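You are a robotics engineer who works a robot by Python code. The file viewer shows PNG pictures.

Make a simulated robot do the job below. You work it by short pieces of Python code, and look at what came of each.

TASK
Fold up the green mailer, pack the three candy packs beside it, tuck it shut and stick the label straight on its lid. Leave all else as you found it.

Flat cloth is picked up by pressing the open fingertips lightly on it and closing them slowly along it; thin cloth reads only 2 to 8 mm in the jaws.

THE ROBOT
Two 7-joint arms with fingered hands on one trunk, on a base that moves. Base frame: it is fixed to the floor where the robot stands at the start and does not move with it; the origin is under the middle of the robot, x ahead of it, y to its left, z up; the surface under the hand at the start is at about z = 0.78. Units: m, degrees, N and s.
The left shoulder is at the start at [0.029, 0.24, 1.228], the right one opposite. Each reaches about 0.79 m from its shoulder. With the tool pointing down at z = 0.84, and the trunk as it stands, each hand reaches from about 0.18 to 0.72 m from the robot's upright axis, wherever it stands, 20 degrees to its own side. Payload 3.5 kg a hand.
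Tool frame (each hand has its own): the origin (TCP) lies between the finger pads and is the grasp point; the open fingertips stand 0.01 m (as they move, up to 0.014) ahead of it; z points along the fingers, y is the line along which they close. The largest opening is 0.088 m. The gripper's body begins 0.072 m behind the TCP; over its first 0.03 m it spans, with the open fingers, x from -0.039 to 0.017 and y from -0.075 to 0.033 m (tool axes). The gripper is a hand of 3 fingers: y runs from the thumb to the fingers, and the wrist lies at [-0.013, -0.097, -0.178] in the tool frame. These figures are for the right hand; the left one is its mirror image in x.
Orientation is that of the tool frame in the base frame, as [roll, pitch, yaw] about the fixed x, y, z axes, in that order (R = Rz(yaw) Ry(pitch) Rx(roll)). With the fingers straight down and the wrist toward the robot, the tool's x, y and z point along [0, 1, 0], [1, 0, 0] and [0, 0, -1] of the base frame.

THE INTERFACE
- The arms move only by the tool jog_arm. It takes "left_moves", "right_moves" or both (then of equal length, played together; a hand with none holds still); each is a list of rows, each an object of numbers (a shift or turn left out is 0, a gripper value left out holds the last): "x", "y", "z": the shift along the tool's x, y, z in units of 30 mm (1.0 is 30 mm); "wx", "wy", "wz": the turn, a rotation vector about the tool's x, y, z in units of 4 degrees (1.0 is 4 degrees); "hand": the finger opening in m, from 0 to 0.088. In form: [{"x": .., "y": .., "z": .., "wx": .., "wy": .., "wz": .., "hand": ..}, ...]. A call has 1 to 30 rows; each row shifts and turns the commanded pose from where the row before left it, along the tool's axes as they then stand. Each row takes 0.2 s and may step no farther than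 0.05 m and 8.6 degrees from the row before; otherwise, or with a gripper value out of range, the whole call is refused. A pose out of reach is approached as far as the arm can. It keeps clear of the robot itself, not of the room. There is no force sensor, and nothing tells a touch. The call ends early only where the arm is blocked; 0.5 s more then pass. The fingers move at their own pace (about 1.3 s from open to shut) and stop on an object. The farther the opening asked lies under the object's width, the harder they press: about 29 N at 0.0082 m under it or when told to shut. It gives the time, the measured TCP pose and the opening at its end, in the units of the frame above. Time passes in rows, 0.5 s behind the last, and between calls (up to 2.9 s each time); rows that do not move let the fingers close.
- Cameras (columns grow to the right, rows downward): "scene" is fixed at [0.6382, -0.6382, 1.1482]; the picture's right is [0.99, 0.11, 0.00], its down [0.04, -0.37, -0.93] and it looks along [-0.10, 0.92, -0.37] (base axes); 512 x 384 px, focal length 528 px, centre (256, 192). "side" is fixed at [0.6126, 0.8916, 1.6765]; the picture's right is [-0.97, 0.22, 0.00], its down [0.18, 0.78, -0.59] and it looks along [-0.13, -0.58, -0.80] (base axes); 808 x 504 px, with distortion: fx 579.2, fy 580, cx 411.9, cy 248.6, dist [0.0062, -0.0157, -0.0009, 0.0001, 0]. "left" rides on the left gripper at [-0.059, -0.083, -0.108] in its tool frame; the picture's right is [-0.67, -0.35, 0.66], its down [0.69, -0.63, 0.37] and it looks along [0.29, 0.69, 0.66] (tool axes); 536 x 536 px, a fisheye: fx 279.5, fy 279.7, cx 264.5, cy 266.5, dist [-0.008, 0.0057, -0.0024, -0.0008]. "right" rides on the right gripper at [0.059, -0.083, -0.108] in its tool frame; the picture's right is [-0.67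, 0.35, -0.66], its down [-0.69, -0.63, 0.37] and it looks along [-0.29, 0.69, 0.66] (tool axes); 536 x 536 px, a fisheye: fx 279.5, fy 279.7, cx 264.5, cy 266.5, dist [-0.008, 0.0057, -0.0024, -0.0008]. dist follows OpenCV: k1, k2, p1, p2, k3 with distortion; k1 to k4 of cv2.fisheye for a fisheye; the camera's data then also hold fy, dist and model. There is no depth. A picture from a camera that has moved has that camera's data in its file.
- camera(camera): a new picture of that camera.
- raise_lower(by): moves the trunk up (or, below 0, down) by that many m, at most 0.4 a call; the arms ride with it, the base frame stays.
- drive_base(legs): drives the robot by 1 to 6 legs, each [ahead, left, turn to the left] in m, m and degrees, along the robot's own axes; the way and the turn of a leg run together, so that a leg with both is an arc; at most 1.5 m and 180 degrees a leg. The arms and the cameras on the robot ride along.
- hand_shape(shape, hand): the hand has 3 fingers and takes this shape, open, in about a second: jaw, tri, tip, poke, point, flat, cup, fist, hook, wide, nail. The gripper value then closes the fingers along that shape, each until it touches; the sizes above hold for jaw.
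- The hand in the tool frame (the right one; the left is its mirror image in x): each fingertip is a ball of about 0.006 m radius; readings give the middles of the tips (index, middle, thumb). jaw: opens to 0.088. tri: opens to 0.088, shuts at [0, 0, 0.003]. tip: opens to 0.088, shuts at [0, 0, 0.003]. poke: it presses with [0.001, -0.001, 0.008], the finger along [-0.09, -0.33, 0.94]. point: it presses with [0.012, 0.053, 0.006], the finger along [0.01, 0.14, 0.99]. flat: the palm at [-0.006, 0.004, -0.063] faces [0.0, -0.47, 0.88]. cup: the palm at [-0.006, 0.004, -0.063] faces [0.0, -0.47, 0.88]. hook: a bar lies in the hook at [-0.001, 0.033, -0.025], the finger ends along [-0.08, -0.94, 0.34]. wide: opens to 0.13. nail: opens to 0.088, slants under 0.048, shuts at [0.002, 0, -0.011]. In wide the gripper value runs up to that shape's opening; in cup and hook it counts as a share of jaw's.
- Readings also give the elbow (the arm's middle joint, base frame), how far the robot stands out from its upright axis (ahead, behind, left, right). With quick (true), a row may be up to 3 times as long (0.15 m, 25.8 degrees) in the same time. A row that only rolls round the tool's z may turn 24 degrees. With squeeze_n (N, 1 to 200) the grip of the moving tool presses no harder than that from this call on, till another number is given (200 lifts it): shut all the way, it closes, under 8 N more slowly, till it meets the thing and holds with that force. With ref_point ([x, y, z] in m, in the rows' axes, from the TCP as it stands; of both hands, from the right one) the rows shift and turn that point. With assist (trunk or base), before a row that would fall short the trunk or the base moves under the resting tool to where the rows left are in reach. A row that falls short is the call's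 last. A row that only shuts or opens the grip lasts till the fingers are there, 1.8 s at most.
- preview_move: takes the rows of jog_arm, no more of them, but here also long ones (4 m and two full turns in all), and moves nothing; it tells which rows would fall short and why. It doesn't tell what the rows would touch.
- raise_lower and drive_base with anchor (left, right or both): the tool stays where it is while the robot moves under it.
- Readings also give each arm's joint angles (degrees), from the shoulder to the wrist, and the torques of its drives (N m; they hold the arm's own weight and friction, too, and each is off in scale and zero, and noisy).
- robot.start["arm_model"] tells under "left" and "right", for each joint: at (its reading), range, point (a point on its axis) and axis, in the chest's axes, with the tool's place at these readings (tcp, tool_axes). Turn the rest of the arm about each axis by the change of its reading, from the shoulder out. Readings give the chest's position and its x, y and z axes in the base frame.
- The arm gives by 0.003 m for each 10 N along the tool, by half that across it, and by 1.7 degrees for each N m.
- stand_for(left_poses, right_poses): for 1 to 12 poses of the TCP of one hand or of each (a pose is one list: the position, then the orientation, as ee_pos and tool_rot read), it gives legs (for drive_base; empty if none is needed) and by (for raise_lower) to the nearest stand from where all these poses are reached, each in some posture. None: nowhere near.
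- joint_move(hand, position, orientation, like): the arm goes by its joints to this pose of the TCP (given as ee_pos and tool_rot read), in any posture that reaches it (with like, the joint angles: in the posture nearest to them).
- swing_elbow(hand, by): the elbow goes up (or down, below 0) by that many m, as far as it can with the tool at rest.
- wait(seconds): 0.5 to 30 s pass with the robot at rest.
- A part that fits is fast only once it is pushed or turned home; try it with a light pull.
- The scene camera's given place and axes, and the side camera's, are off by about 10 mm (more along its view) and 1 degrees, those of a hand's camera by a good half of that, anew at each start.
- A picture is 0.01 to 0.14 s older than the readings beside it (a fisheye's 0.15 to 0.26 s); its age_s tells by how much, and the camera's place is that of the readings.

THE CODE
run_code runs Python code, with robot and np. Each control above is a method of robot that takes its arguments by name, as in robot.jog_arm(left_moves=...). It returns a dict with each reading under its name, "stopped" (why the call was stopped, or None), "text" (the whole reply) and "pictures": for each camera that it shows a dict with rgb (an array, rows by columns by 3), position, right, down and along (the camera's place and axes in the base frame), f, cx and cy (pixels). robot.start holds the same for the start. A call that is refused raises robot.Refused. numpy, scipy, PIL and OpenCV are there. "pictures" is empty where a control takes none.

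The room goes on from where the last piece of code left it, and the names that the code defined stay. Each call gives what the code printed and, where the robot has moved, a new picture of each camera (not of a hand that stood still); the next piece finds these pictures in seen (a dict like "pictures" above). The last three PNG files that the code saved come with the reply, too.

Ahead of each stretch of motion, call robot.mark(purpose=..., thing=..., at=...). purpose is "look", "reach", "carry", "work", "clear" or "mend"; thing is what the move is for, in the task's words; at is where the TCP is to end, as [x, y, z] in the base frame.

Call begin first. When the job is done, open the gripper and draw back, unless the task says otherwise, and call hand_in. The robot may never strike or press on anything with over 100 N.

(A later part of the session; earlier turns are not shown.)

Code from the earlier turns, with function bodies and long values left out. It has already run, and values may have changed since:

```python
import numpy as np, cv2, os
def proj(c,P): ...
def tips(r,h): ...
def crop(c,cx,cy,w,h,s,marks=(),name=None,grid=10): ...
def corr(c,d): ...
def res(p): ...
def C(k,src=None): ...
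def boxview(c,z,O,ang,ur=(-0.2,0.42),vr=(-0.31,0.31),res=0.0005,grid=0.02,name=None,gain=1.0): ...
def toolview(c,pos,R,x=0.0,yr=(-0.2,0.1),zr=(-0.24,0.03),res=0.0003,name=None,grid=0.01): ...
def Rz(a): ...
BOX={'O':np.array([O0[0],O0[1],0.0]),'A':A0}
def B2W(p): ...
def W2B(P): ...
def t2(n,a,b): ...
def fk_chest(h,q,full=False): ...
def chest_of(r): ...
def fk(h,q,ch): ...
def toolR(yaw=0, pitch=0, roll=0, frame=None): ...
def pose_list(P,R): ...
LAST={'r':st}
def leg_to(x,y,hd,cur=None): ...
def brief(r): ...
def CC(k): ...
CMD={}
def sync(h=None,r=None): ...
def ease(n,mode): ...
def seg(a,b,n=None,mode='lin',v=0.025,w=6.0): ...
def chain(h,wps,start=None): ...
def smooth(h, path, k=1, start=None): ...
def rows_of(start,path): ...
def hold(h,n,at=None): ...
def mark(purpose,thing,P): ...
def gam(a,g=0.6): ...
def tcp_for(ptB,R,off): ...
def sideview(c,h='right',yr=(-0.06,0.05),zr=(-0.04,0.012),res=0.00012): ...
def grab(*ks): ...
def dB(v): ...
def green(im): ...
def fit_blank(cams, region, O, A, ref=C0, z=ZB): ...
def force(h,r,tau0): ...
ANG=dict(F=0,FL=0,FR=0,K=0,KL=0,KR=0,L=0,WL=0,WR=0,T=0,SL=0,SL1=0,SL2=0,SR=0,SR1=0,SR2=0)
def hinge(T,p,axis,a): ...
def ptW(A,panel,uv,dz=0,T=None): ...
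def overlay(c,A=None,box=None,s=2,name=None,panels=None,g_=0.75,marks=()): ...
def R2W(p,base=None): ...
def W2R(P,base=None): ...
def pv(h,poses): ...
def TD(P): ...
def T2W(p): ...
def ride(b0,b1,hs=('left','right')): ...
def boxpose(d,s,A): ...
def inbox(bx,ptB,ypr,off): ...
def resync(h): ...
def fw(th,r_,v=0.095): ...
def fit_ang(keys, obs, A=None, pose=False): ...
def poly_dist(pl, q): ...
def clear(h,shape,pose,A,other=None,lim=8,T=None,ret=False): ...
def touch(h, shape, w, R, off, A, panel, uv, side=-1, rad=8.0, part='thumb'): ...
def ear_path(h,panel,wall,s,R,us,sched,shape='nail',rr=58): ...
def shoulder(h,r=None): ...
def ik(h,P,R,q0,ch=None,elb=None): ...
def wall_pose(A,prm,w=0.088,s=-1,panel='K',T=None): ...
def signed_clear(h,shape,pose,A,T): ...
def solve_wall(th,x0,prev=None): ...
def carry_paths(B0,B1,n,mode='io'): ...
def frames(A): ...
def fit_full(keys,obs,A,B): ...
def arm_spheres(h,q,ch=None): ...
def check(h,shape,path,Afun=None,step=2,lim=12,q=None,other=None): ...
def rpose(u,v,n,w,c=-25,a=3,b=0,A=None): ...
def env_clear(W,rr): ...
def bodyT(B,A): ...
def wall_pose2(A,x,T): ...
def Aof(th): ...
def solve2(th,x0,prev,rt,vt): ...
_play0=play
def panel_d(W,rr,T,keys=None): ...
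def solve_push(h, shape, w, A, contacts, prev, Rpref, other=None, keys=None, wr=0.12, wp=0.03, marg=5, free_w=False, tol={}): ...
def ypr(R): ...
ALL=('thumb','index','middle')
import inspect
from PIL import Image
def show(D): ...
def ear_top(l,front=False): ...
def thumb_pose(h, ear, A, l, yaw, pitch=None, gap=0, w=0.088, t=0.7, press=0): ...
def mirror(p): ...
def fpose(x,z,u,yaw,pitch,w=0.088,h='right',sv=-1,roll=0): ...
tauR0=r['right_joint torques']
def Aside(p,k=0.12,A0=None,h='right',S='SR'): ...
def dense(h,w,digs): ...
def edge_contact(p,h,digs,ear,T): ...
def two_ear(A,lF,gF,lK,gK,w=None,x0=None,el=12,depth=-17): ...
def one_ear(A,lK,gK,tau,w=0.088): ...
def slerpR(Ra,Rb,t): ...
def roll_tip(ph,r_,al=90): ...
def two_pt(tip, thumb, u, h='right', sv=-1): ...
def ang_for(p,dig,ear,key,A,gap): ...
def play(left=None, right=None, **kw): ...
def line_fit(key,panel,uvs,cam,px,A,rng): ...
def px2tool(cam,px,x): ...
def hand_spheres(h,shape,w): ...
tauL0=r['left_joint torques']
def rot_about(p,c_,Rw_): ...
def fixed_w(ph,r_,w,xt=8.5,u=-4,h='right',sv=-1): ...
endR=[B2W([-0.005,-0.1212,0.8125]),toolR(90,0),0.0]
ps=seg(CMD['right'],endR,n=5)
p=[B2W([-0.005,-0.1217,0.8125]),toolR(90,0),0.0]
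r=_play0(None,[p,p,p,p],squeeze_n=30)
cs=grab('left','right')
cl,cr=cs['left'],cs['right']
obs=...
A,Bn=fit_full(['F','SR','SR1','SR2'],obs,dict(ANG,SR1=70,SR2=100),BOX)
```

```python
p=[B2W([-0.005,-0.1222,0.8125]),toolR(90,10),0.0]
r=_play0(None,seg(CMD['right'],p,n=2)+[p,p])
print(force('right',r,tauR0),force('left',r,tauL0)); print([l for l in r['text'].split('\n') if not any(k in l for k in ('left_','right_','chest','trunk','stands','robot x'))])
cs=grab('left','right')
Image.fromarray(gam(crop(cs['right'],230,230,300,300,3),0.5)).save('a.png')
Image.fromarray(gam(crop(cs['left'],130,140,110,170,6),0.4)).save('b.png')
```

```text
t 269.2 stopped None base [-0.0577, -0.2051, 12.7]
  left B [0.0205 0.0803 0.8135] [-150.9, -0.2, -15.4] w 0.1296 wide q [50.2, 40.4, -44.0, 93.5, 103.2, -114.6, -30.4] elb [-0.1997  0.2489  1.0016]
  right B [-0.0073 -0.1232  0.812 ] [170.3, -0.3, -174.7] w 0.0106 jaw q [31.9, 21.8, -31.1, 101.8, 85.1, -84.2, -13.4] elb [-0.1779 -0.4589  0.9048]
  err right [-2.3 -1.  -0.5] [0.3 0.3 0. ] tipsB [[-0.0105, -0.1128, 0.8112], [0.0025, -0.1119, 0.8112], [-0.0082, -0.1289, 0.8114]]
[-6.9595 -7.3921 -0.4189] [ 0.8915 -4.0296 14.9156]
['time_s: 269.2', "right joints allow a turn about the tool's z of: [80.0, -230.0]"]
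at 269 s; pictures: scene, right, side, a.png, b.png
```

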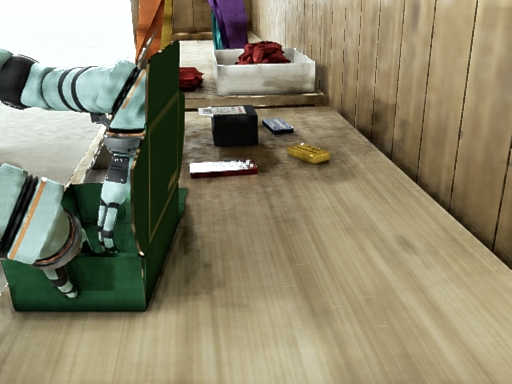

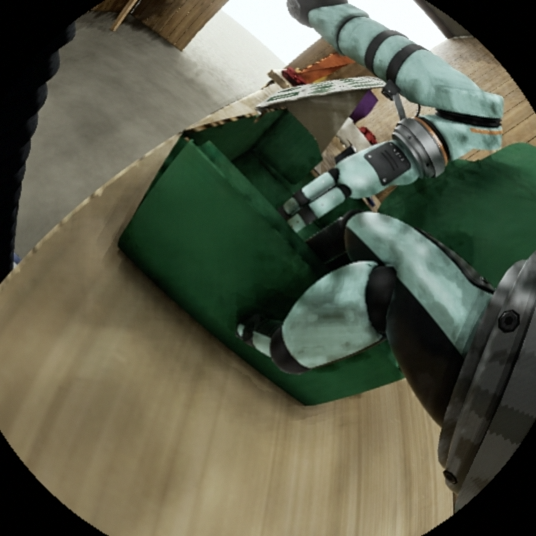

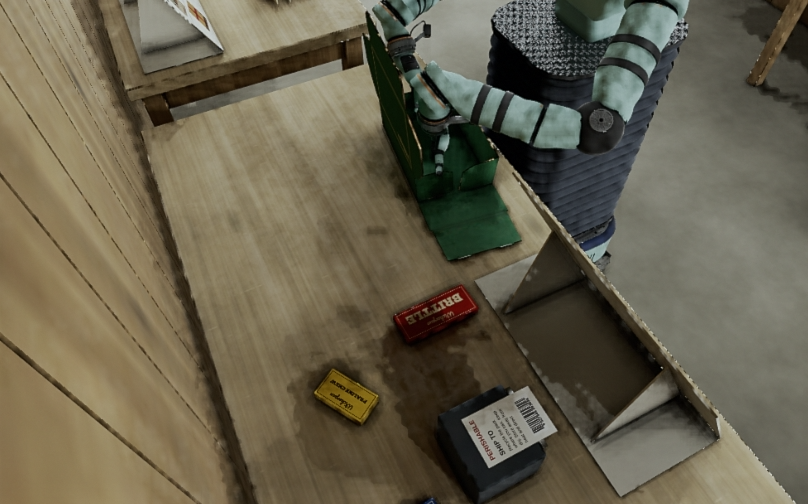

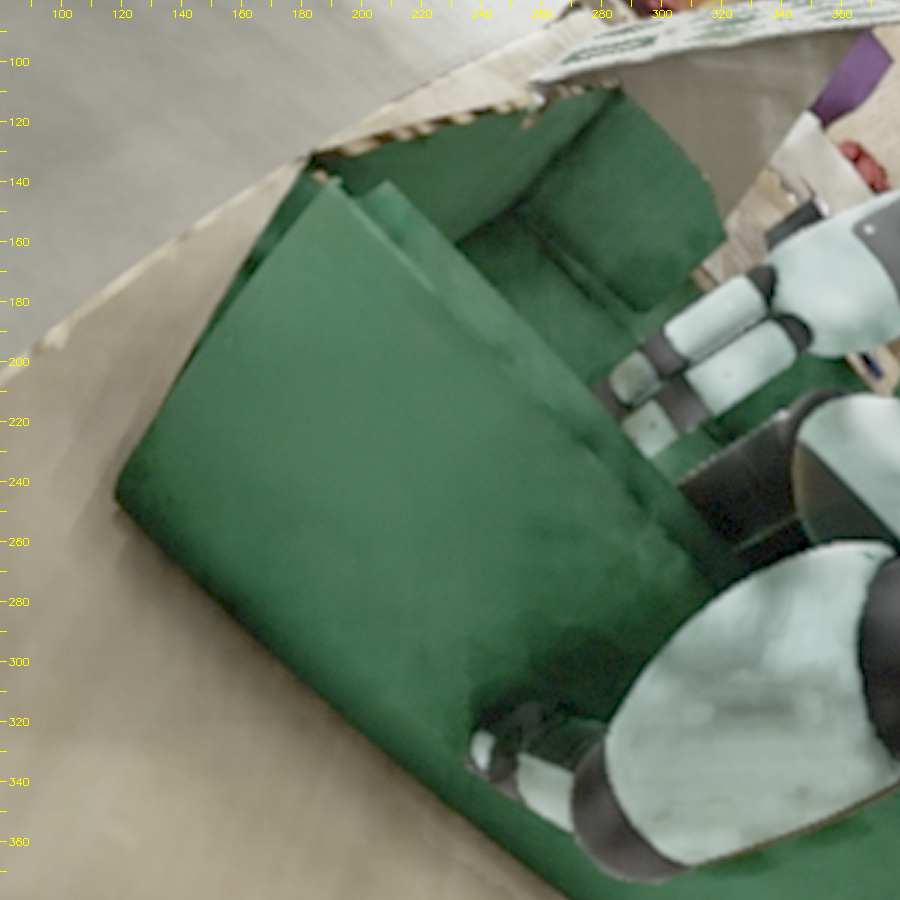

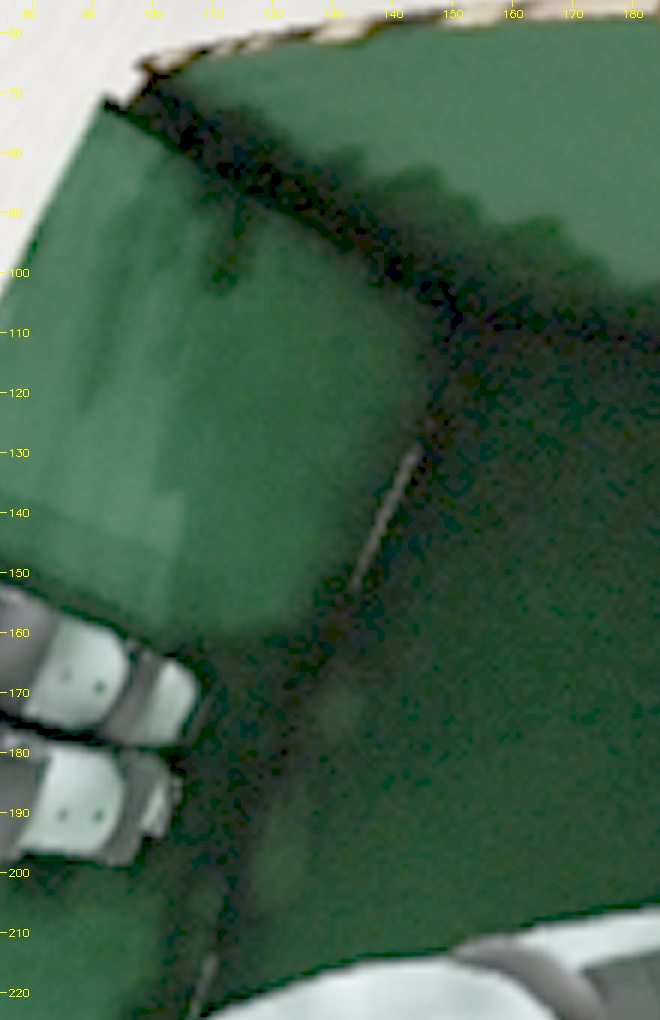

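```python
p=[B2W([-0.005,-0.1222,0.8065]),toolR(90,-6),0.0]
r=_play0(None,seg(CMD['right'],p,n=3)+[p])
print(force('right',r,tauR0),force('left',r,tauL0)); print([l for l in r['text'].split('\n') if not any(k in l for k in ('left_','right_','chest','trunk','stands','robot x'))])
cs=grab('left','right')
Image.fromarray(gam(crop(cs['right'],230,230,300,300,3),0.5)).save('a.png')
Image.fromarray(gam(crop(cs['left'],130,140,110,170,6),0.4)).save('b.png')
```

```text
t 270.5 stopped None base [-0.0577, -0.2051, 12.7]
  left B [0.0195 0.0804 0.8135] [-151.1, -0.2, -15.5] w 0.13 wide q [50.1, 40.3, -43.8, 93.1, 103.1, -114.4, -30.8] elb [-0.1996  0.2495  0.9997]
  right B [-0.0075 -0.1219  0.8093] [-174.2, 0.0, -174.4] w 0.011 jaw q [41.0, 20.8, -38.6, 99.3, 82.9, -97.1, 2.5] elb [-0.1394 -0.4362  0.9302]
  err right [-2.5  0.3  2.8] [-0.2 -0.  -0.3] tipsB [[-0.0107, -0.1135, 0.8061], [0.0017, -0.1128, 0.8074], [-0.0068, -0.1271, 0.8093]]
[-8.2882 -4.0999  9.5714] [ 1.7712 -3.9781 14.6879]
['time_s: 270.5', "right joints allow a turn about the tool's z of: [90.0, -150.0]"]
at 270 s; pictures: scene, right, side, a.png, b.png
```

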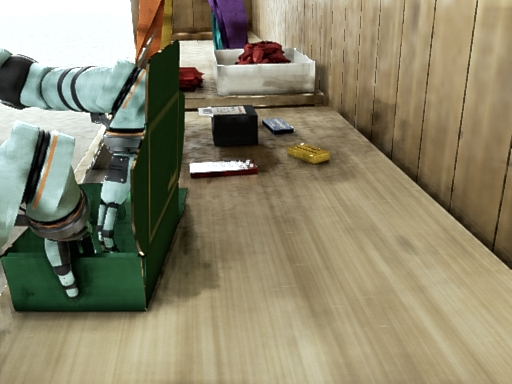

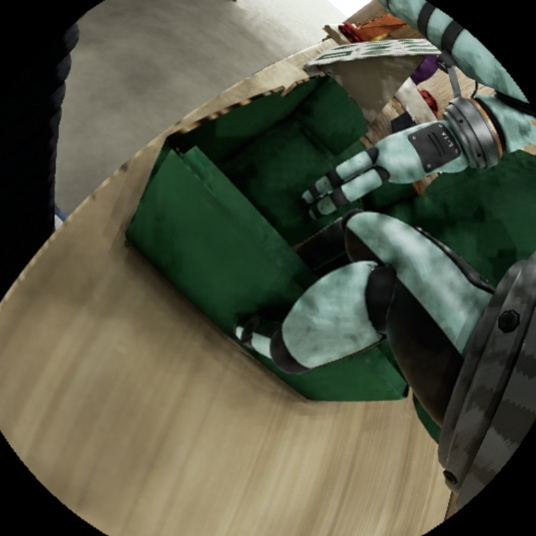

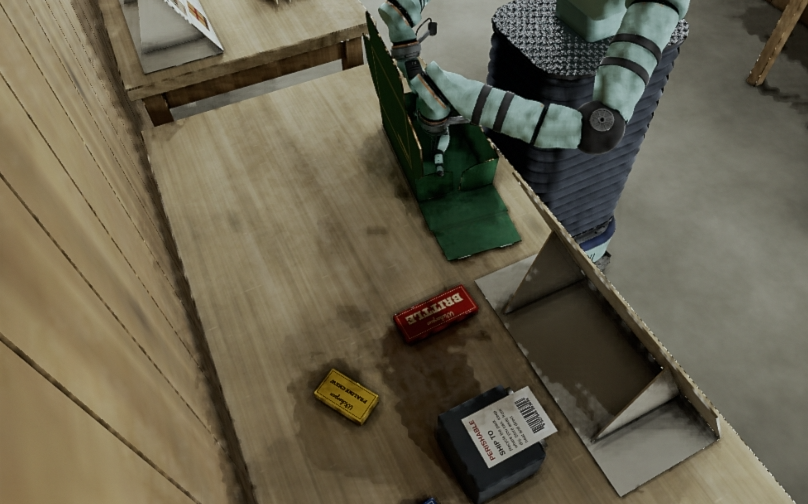

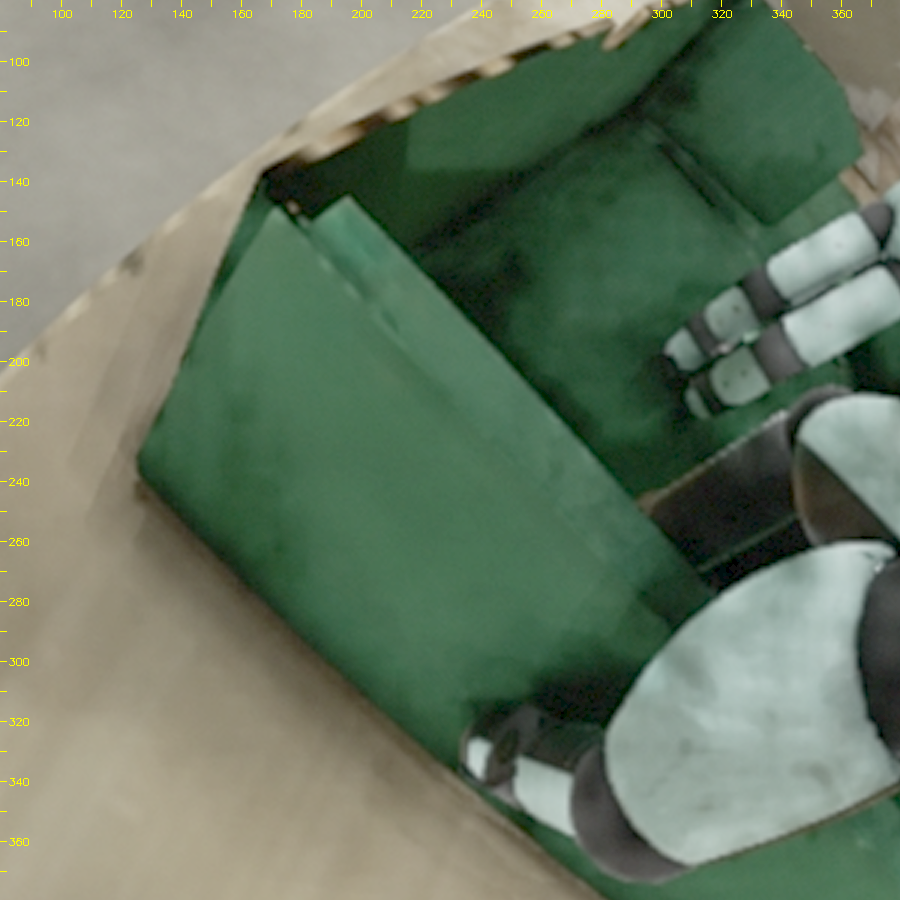

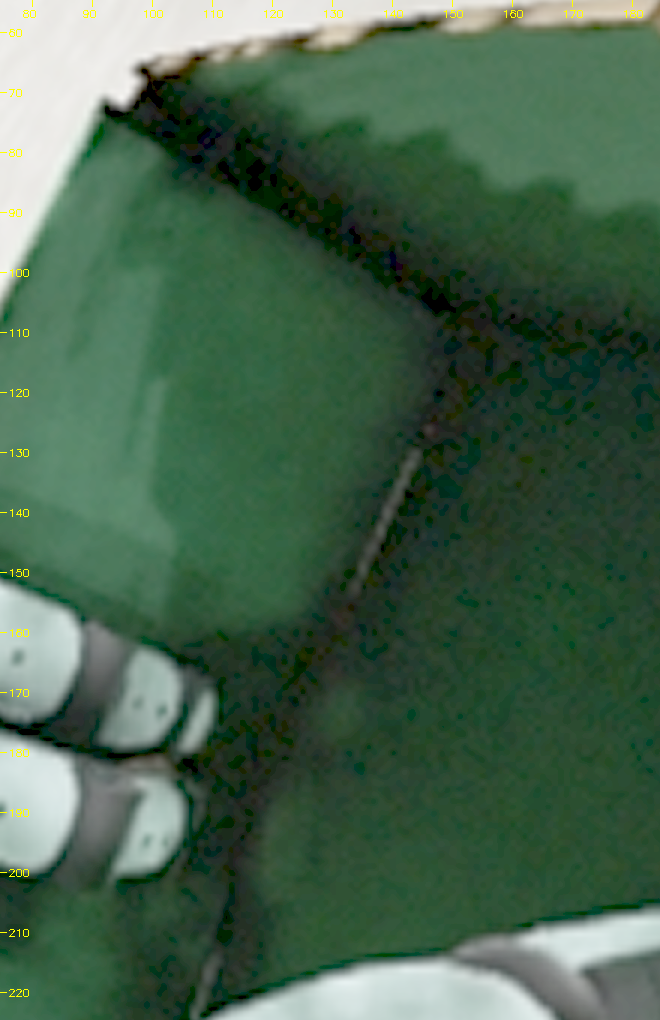

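```python
cl,cr=cs['left'],cs['right']
print(LAST['r']['text'])
obs=[(cr,'SR',(-82,-199),(171.5,149)),(cr,'B',(-81,-125),(125,235)),(cr,'B',(81,-125),(312,401)),(cr,'SR',(82,-199),(408,399)),(cr,'F',(-155.5,-122),(166,137))]
Image.fromarray(gam(crop(cr,190,160,80,80,11),0.5)).save('a.png')
Image.fromarray(gam(crop(cr,380,380,100,100,9),0.5)).save('b.png')
cs.update(grab('scene'))
Image.fromarray(gam(crop(cs['scene'],130,265,60,50,15),0.5)).save('c.png')
BOX.update(Bn); 
for f1 in (50,60,70,80,90):
    A=dict(ANG,F=85,SR=90,SR1=f1,SR2=180-f1)
    print(f1,np.round(proj(cr,ptW(A,'SR',[(-82,-199),(-78,-199)],dz=-1.5)),1).tolist(),np.round(proj(cr,ptW(A,'SR1',[(-78,-199),(-78,-206)],dz=-1.5)),1).tolist(),np.round(proj(cr,ptW(A,'SR2',[(-78,-206)],dz=-1.5)),1).tolist())
```

```text
time_s: 270.5
left_ee_pos: [0.3614, 0.0864, 0.8135]
left_tool_rot: [-151.1, -0.2, -15.5]
left_gripper_width: 0.13
left_shape: wide
left_fingertips: [[-0.0055, 0.0703, -0.0125], [0.0103, 0.0716, -0.0103], [-0.0009, -0.0718, -0.0139]]
left_joint angles: [50.1, 40.3, -43.8, 93.1, 103.1, -114.4, -30.8]
left_joint torques: [5.68, 4.83, 0.39, 0.18, -0.37, -0.82, -0.15]
left_elbow: [0.1277, 0.2346, 0.9997]
right_ee_pos: [0.3532, -0.1175, 0.8093]
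right_tool_rot: [-174.2, 0.0, -174.4]
right_gripper_width: 0.011
right_shape: jaw
right_fingertips: [[0.0032, 0.0087, 0.0023], [-0.0092, 0.0092, 0.001], [-0.0007, -0.0052, 0.0005]]
right_joint angles: [41.0, 20.8, -38.6, 99.3, 82.9, -97.1, 2.5]
right_joint torques: [5.92, 3.24, 0.93, 0.14, -1.07, -0.69, -0.11]
right_elbow: [0.2508, -0.4426, 0.9302]
right joints allow a turn about the tool's z of: [90.0, -150.0]
trunk travel left (down, up): [-0.234, 0.22]
robot x, y, heading: [-0.0577, -0.2051, 12.7]
stands out: [0.537, 0.259, 0.459, 0.373]
chest position: [-0.0513, -0.2016, 1.1579]
chest axes: [[0.9675, 0.2177, -0.1283], [-0.2195, 0.9756, 0.0004], [0.1253, 0.0277, 0.9917]]
50 [[168.2, 149.5], [175.6, 157.3]] [[177.9, 154.7], [193.1, 141.2]] [196.0, 140.8]
60 [[168.2, 149.5], [175.6, 157.3]] [[178.5, 154.2], [193.7, 141.8]] [195.9, 141.8]
70 [[168.2, 149.5], [175.6, 157.3]] [[179.1, 153.7], [193.7, 142.8]] [195.4, 143.2]
80 [[168.2, 149.5], [175.6, 157.3]] [[179.6, 153.3], [193.3, 144.1]] [194.5, 144.9]
90 [[168.2, 149.5], [175.6, 157.3]] [[180.1, 153.0], [192.5, 145.7]] [193.2, 146.7]
at 270 s; pictures: a.png, b.png, c.png
```

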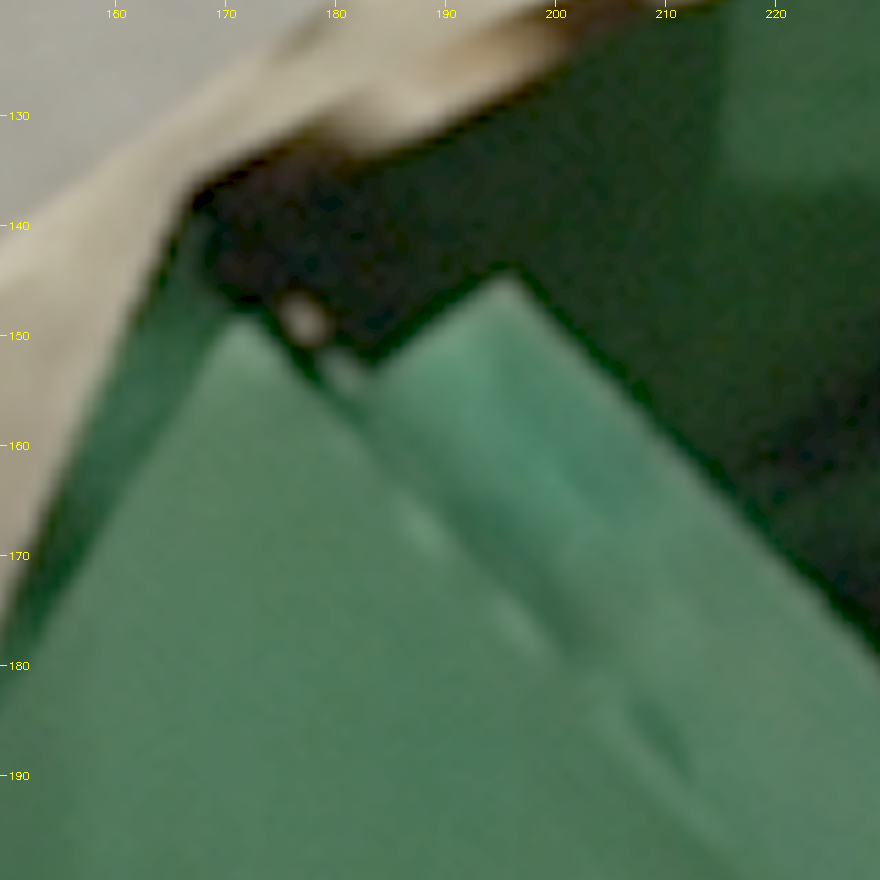

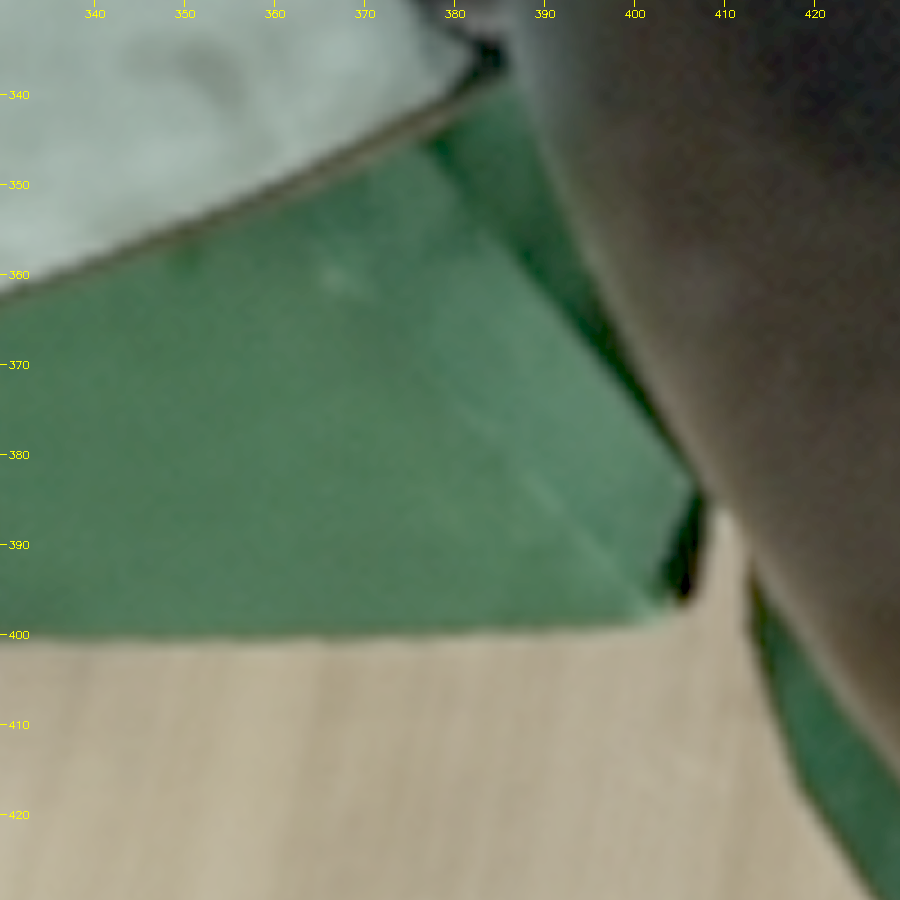

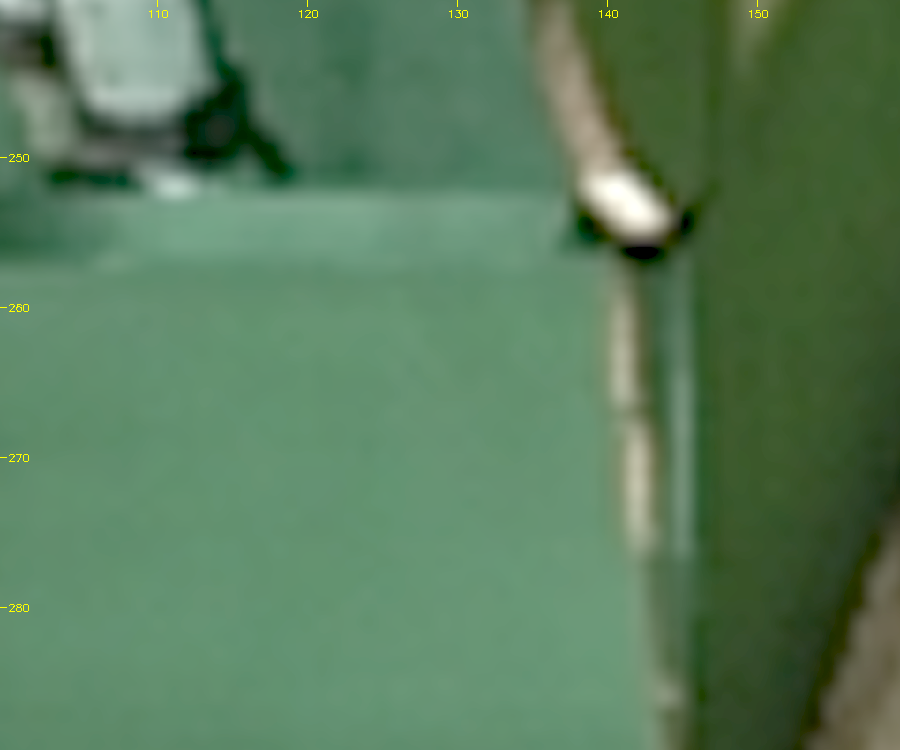

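```python
p=[B2W(W2B(CMD['right'][0])+[0,0,0.003]),toolR(90,-4),0.024]
mark('work','right inner wall of the green mailer',p[0])
r=_play0(None,[p,p])
print(force('right',r,tauR0),force('left',r,tauL0)); print([l for l in r['text'].split('\n') if not any(k in l for k in ('left_','right_','chest','trunk','stands','robot x'))])
cs=grab('left','right')
Image.fromarray(gam(crop(cs['right'],190,160,80,80,11),0.5)).save('a.png')
Image.fromarray(gam(crop(cs['left'],130,140,110,170,6),0.4)).save('b.png')
```

```text
t 271.4 stopped None base [-0.0576, -0.2051, 12.7]
  left B [0.0215 0.0808 0.8135] [-151.1, -0.2, -15.5] w 0.1299 wide q [50.0, 40.5, -43.8, 93.5, 103.2, -114.5, -30.5] elb [-0.2018  0.2418  1.0007]
  right B [-0.0003 -0.1243  0.8068] [-175.7, -0.1, -176.1] w 0.0219 jaw q [39.3, 21.0, -37.7, 100.2, 81.3, -95.1, 2.0] elb [-0.1326 -0.447   0.924 ]
  err right [-0.8 -0.5 -2.7] [0.3 0.1 0. ] tipsB [[-0.0037, -0.1096, 0.8034], [0.0097, -0.1096, 0.8048], [0.0, -0.1364, 0.8059]]
[-5.3025 -2.8727 -5.2403] [ 1.2133 -3.9335 15.9161]
['time_s: 271.4', "right joints allow a turn about the tool's z of: [90.0, -240.0]"]
at 271 s; pictures: scene, right, side, a.png, b.png
```

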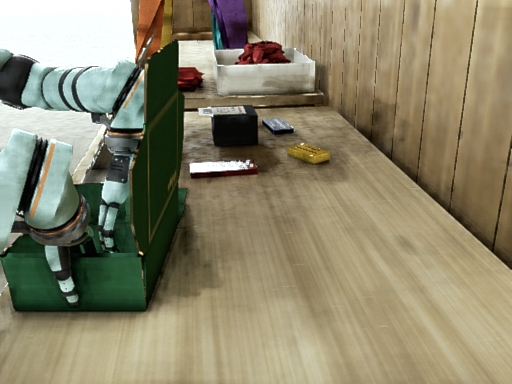

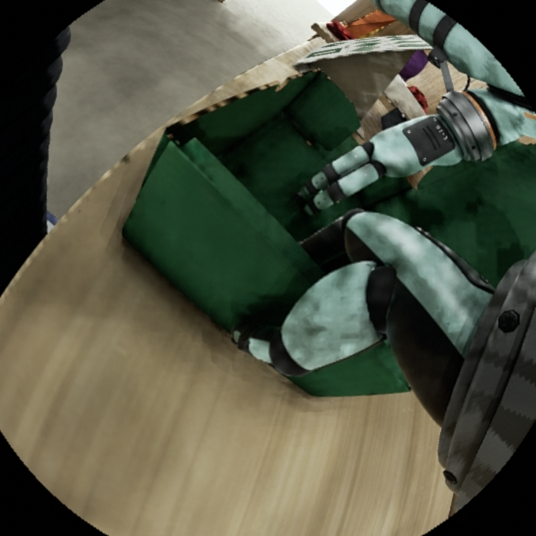

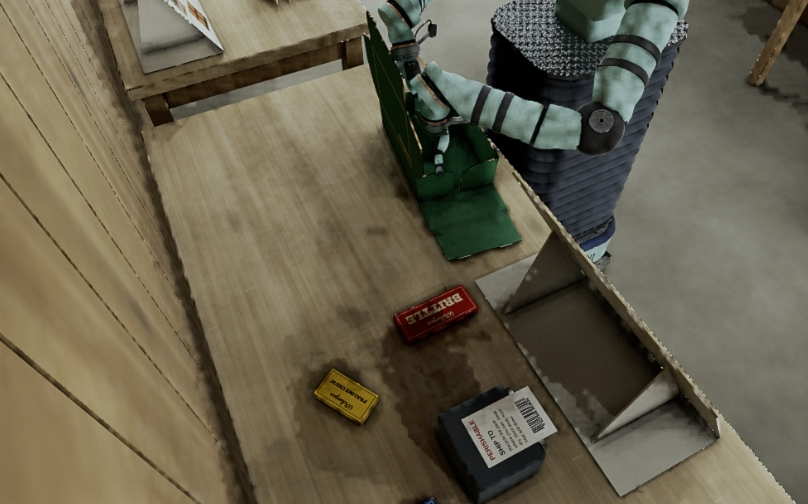

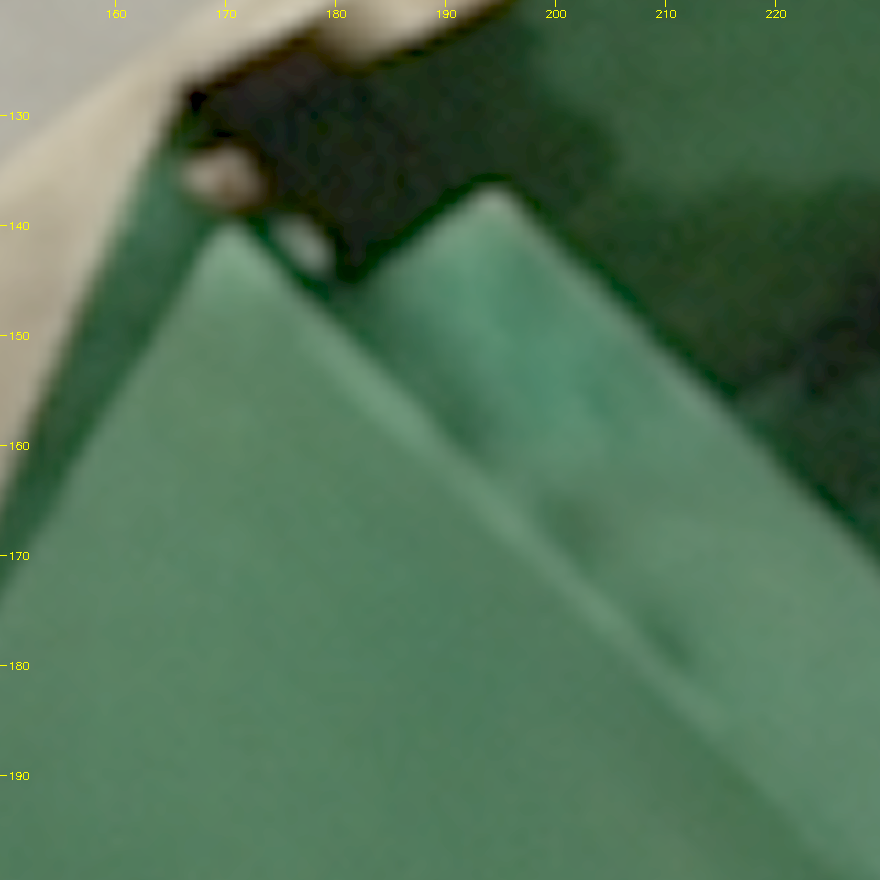

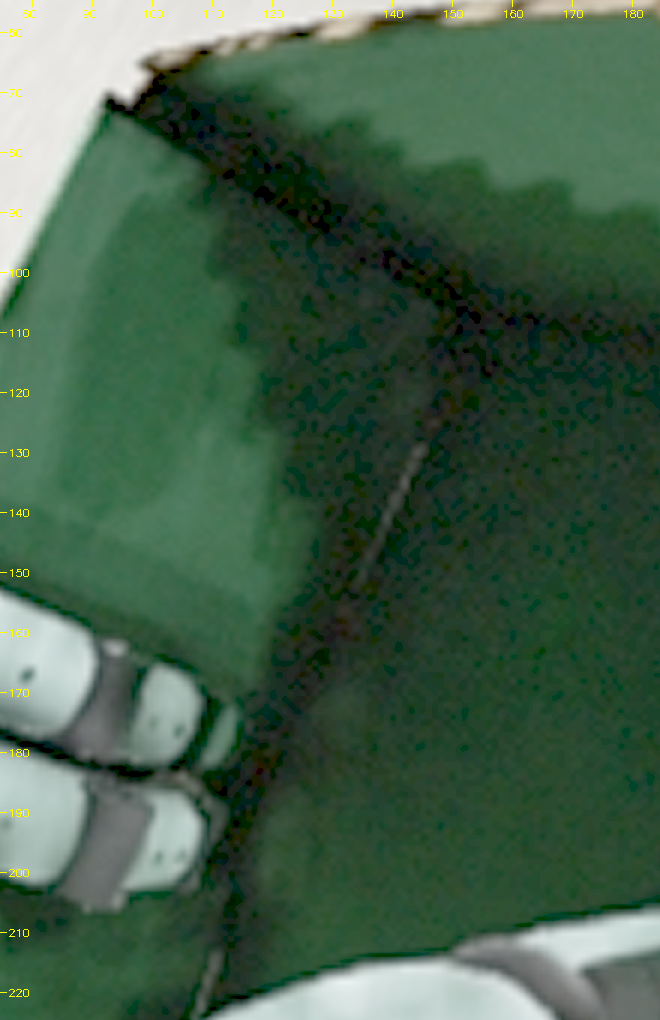

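```python
ANG.update(SR=90,SR1=85,SR2=95,F=85,K=87,FR=90,KR=90)
Rp=toolR(90,-8); ft0=np.array([-0.002,0.0065,0.003])
top=tcp_for([-0.008,-0.1195,0.8573+0.0057],Rp,ft0)
b=W2B(CMD['right'][0]); print(W2B(top))
pr=chain('right',[(B2W([b[0]-0.002,-0.1225,0.845]),toolR(90,-5),0.03,dict(n=2)),(B2W([-0.007,-0.124,0.876]),Rp,0.024,dict(n=2)),(top+[0,0,0.011],Rp,0.004,dict(n=2)),(top+[0,0,0.005],Rp,0.004,dict(n=1)),(top+[0,0,-0.007],Rp,0.004,dict(n=3))])
mark('work','right side wall of the green mailer',pr[-1][0])
r=play(right=pr[:7],quiet=True); tauR0=r['right_joint torques']; print(r['right_gripper_width'])
r=play(right=pr[7:])
print(force('right',r,tauR0),force('left',r,tauL0)); print([l for l in r['text'].split('\n') if not any(k in l for k in ('left_','right_','chest','trunk','stands','robot x'))])
cs=grab('left','right')
Image.fromarray(gam(crop(cs['right'],230,300,300,300,3),0.5)).save('a.png')
Image.fromarray(gam(crop(cs['left'],110,150,180,220,4),0.4)).save('b.png')
```

```text
[-0.01   -0.1255  0.8669]
0.0077
t 274.4 stopped None base [-0.0577, -0.2051, 12.7]
  left B [0.0199 0.0804 0.8144] [-151.1, -0.3, -15.4] w 0.1299 wide q [50.1, 40.3, -43.9, 93.2, 103.2, -114.5, -30.7] elb [-0.204   0.2397  1.0004]
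  right B [-0.0113 -0.1214  0.8652] [-172.1, -0.1, -176.1] w 0.0037 jaw q [47.5, 23.7, -39.8, 106.6, 89.9, -105.1, 17.6] elb [-0.1004 -0.4423  0.9535]
  err right [-1.3  4.1  5.3] [-0.1  0.1  0. ] tipsB [[-0.0169, -0.1194, 0.8644], [-0.0026, -0.1166, 0.8634], [-0.0113, -0.131, 0.864]]
[-1.9787  3.5457 22.5645] [ 1.7076 -3.9574 15.5787]
['time_s: 274.4', "right joints allow a turn about the tool's z of: [100.0, -120.0]"]
at 275 s; pictures: scene, right, side, a.png, b.png
```

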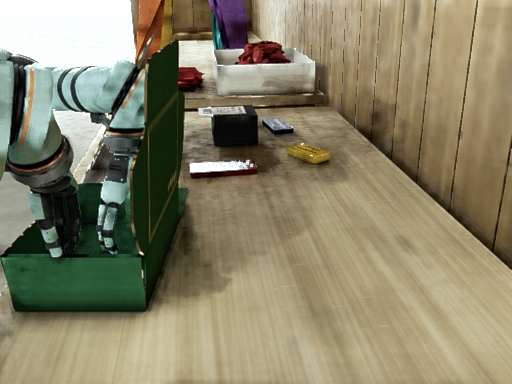

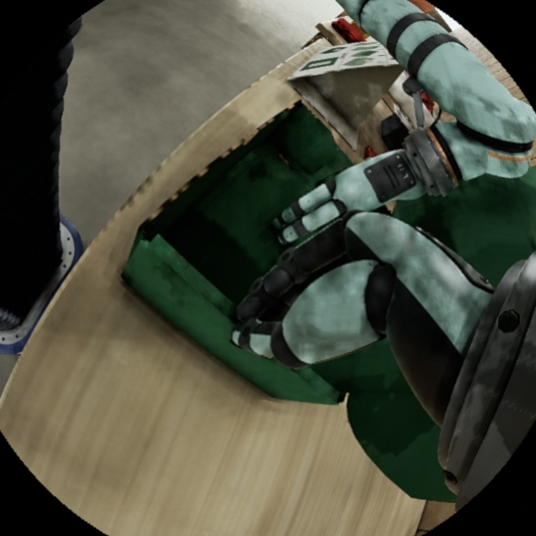

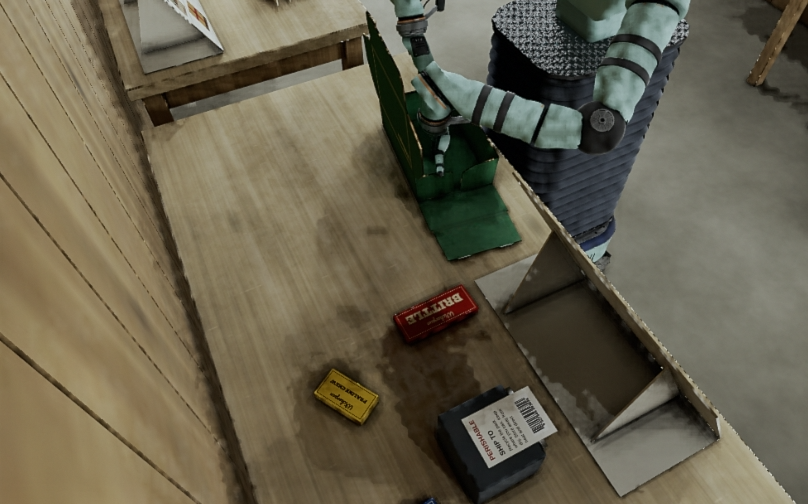

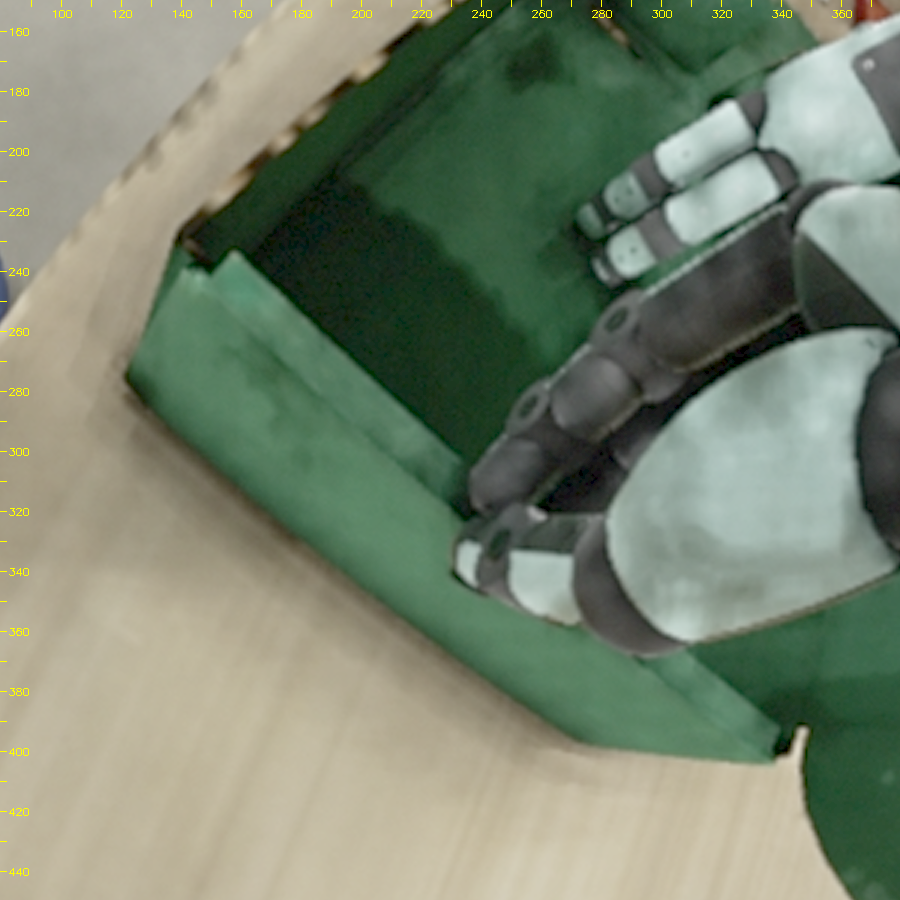

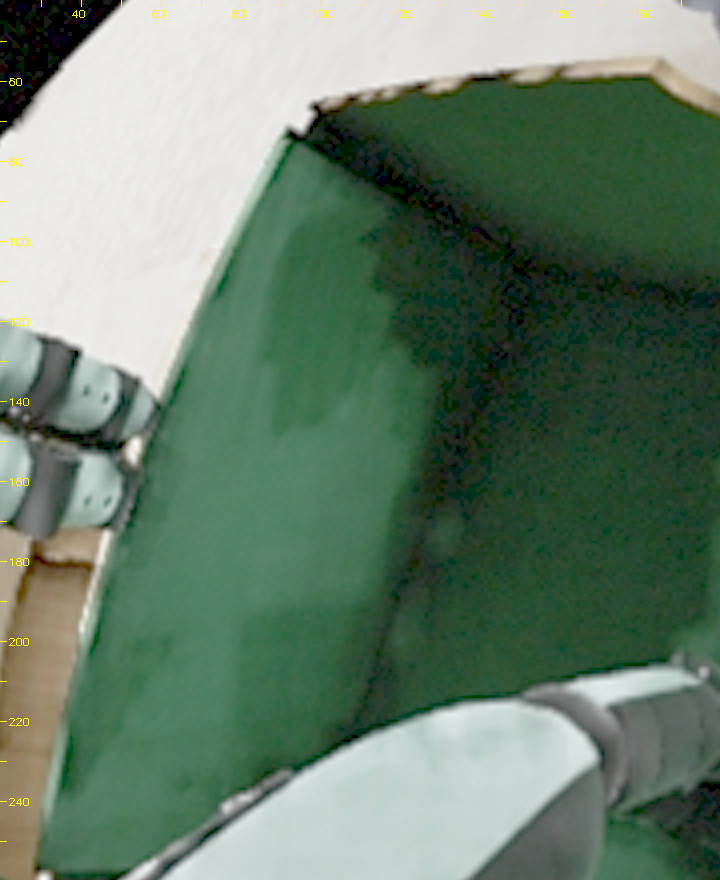

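```python
ANG.update(SR1=90,SR2=90,F=86,K=87,FL=84,KL=95,L=-2)
oth=('right','jaw',CMD['right'])
EF=[84,98,113,128,141,152,161,167,172]
FLp=[]; prev=[B2W([-0.025,0.14,0.832]),toolR(-62,14,0),0.004]
for e in EF:
    A=dict(ANG,FL=e); Rp_=toolR(-62,14+14*min(1,(e-84)/50),0)
    p=solve_push('left','jaw',0.004,A,[(ALL,'FL',(-(81+46),122+60),-1)],prev,Rp_,other=oth,keys=['FL','F','KL','SL','B','WL'],wp=0.15,tol={'F':3})
    FLp.append(p); prev=p
    print(e,np.round(W2B(p[0]),4),ypr(p[1]),clear('left','jaw',p,A,oth,lim=12))
b0=W2B(FLp[0][0]); b=W2B(CMD['left'][0]); Ra=CMD['left'][1]; Rb=FLp[0][1]
pl=chain('left',[(B2W(b+[-0.002,0,0.018]),Ra,0.13,dict(n=1)),(B2W([0.008,0.085,0.88]),slerpR(Ra,Rb,0.2),0.095,dict(n=3)),(B2W([-0.008,0.115,0.895]),slerpR(Ra,Rb,0.6),0.045,dict(n=4)),(B2W(b0+[0,0.016,0.045]),slerpR(Ra,Rb,0.95),0.004,dict(n=4)),(B2W(b0+[0,0.012,0.004]),Rb,0.004,dict(n=2))])
pl=smooth('left',pl,1)
check('left','wide',pl+FLp,lambda i:dict(ANG,FL=84 if i<len(pl) else EF[i-len(pl)]),step=1,lim=15,other=oth)
```

```text
84 [-0.0296  0.1523  0.8342] [-61, 15, 0] FL:index1=0
98 [-0.0246  0.1356  0.8346] [-61, 18, -1] FL:index1=0
113 [-0.0248  0.1173  0.834 ] [-62, 20, -1] FL:index0=-0 KL:middle0=12
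128 [-0.0297  0.1004  0.8334] [-62, 24, 0] FL:index0=-0
141 [-0.0376  0.0873  0.8327] [-62, 26, 0] FL:index0=-0
152 [-0.0467  0.0779  0.832 ] [-62, 27, 0] F:thumb2=6 FL:index0=0
161 [-0.0512  0.0734  0.8318] [-64, 27, -1] F:thumb2=3 FL:thumb1=-0
167 [-0.0546  0.0702  0.8322] [-66, 25, -2] F:thumb2=3 FL:thumb1=0
172 [-0.0593  0.0669  0.8339] [-65, 19, -4] F:thumb1=3 FL:thumb1=0
0 [51, 41, -44, 94, 105, -115, -29]  B:middle0=13 KL:thumb0=11 
1 [51, 44, -43, 97, 108, -115, -26]   
2 [51, 46, -40, 99, 111, -114, -24]   
3 [50, 48, -38, 101, 113, -112, -22]   
4 [48, 50, -34, 102, 115, -109, -22]   
5 [44, 52, -30, 103, 115, -105, -22]   
6 [40, 53, -26, 104, 116, -101, -23]   
7 [36, 54, -21, 104, 117, -98, -24]   
8 [31, 55, -17, 104, 118, -95, -25]   
9 [26, 55, -12, 104, 119, -92, -27]   
10 [22, 55, -8, 103, 120, -89, -29]   
11 [18, 54, -5, 102, 121, -87, -32]   
12 [16, 51, -4, 100, 120, -85, -34]    ARM-sign=20
13 [14, 49, -4, 98, 118, -84, -37]  FL:index1=13  sign:wrist=9 ARM-sign=12
14 [14, 48, -5, 100, 116, -83, -36]  FL:index1=0  sign:wrist=15 ARM-sign=18
15 [15, 46, -5, 99, 116, -82, -36]  FL:index1=0 KL:middle1=14  ARM-sign=21
16 [14, 43, -5, 101, 116, -80, -37]  FL:index0=-0 KL:middle0=12 
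17 [12, 41, -5, 102, 116, -79, -40]  FL:index0=-0 
18 [10, 39, -4, 104, 115, -77, -41]  FL:index0=-0 
19 [8, 38, -4, 107, 115, -76, -41]  F:thumb2=6 FL:index0=0 
20 [8, 38, -5, 106, 116, -78, -41]  F:thumb2=3 FL:thumb1=-0 
21 [10, 40, -7, 107, 117, -79, -39]  F:thumb2=3 FL:thumb1=0 
22 [12, 43, -10, 109, 113, -80, -30]  F:thumb1=3 FL:thumb1=0 
22 [12, 43, -10, 109, 113, -80, -30]  F:thumb1=3 FL:thumb1=0
at 275 s; pictures: none, as the robot has not moved
```

```python
print(TD(BOX['O']),BOX['A'])
B0=dict(BOX); B1=boxpose(0.322,-0.175,33)
def moved(p,Ba,Bb):
    Rd=Rz(Bb['A']-Ba['A']); return [np.array(Bb['O'])+Rd@(p[0]-np.array(Ba['O'])),Rd@p[1],p[2]]
def box_at(t,Ba,Bb,pivot,tr=None):
    # pivot (box frame) goes straight; t: share of the turn; tr: share of the shift
    tr=t if tr is None else tr; pv_=np.array([pivot[0],pivot[1],0]); a=Ba['A']+(Bb['A']-Ba['A'])*t
    P=(np.array(Ba['O'])+Rz(Ba['A'])@pv_)*(1-tr)+(np.array(Bb['O'])+Rz(Bb['A'])@pv_)*tr
    return {'O':P-Rz(a)@pv_,'A':a}
gripR=[B2W([-0.008,-0.1215,0.840]),toolR(90,0),0.0]
pr=chain('right',[(B2W([-0.009,-0.1235,0.874]),toolR(90,-5),0.016,dict(n=1)),(B2W([-0.008,-0.1215,0.866]),toolR(90,-2),0.028,dict(n=1)),(gripR[0],gripR[1],0.028,dict(n=2)),(*gripR,dict(n=1))])
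pr+=hold('right',2,gripR)
N=12; es=list(ease(N,'io')) if 'io' in inspect.getsource(ease) else None
```

```text
[ 0.3391 -0.0722  0.    ] 3.9433939365711583
at 275 s; pictures: none, as the robot has not moved
```

```python
N=12; ts=ease(N,'io')
Bs=[box_at(t,B0,B1,(0,-0.1215),min(1,t*1.15)) for t in ts]
prd=[moved(gripR,B0,B_) for B_ in Bs]
# left path in the box's own frame
Rb=toolR(-68,12,0); b=W2B(CMD['left'][0]); Ra=CMD['left'][1]
plb=chain('left',[(B2W(b+[-0.002,0,0.018]),Ra,0.13,dict(n=1)),(B2W([0.008,0.08,0.885]),slerpR(Ra,Rb,0.12),0.10,dict(n=4)),(B2W([0.0,0.09,0.90]),slerpR(Ra,Rb,0.3),0.07,dict(n=3)),(B2W([-0.015,0.125,0.90]),slerpR(Ra,Rb,0.7),0.02,dict(n=5)),(B2W([-0.028,0.166,0.878]),Rb,0.004,dict(n=6))])
plb=smooth('left',plb,1); n0=len(pr); print(n0,len(plb))
PL=[plb[i] if i<n0 else moved(plb[i],B0,Bs[i-n0]) for i in range(len(plb))]; PR=pr+prd
qL=qR=None
for i in range(0,len(PL),2):
    BOX.update(B0 if i<n0 else Bs[i-n0])
    qL=list(ik('left',PL[i][0],PL[i][1],qL or LAST['r']['left_joint angles'])[0]); qR=list(ik('right',PR[i][0],PR[i][1],qR or LAST['r']['right_joint angles'])[0])
    n,Cn,rr=hand_spheres('left','wide',PL[i][2]); e=env_clear(PL[i][0]+Cn@PL[i][1].T,rr)
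    print(i,np.round(qL).astype(int).tolist(),np.round(qR).astype(int).tolist(),clear('left','wide',PL[i],ANG,('right','jaw',PR[i]),lim=15),'sign',round(e['sign'].min()),'body',round(e['body'].min()),'panel s',np.round(TD(ptW(ANG,'SL2',[(76,283),(-75,283)]))[:,:2],3).tolist())
BOX.update(B0)
```

```text
7 19
0 [51, 41, -44, 94, 105, -116, -29] [46, 24, -38, 107, 90, -103, 15] B:middle0=11 KL:thumb0=11 table:middle0=14 sign 182 body 248 panel s [[0.459, 0.195], [0.31, 0.219]]
2 [53, 45, -43, 98, 110, -116, -24] [41, 23, -36, 106, 86, -98, 7]  sign 181 body 248 panel s [[0.459, 0.195], [0.31, 0.219]]
4 [54, 48, -42, 101, 115, -116, -21] [39, 22, -35, 105, 84, -95, 4]  sign 180 body 249 panel s [[0.459, 0.195], [0.31, 0.219]]
6 [52, 50, -38, 103, 117, -113, -20] [39, 22, -35, 105, 84, -95, 4]  sign 170 body 253 panel s [[0.459, 0.195], [0.31, 0.219]]
8 [47, 53, -33, 106, 116, -106, -16] [40, 24, -34, 103, 89, -96, -1]  sign 155 body 252 panel s [[0.441, 0.19], [0.291, 0.205]]
10 [39, 54, -27, 112, 112, -98, -10] [41, 26, -32, 100, 95, -98, -8]  sign 144 body 245 panel s [[0.415, 0.179], [0.264, 0.181]]
12 [30, 54, -21, 121, 103, -90, 0] [42, 28, -31, 96, 103, -101, -16]  sign 153 body 207 panel s [[0.382, 0.162], [0.232, 0.148]]
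14 [22, 51, -18, 129, 91, -85, 10] [43, 30, -30, 92, 109, -105, -24]  sign 176 body 164 panel s [[0.349, 0.14], [0.201, 0.11]]
16 [14, 46, -17, 136, 79, -83, 19] [45, 31, -29, 88, 115, -109, -30]  sign 202 body 124 panel s [[0.321, 0.12], [0.176, 0.077]]
18 [3, 43, -13, 142, 69, -79, 20] [46, 31, -30, 86, 117, -111, -32]  sign 214 body 96 panel s [[0.297, 0.117], [0.155, 0.065]]
at 275 s; pictures: none, as the robot has not moved
```

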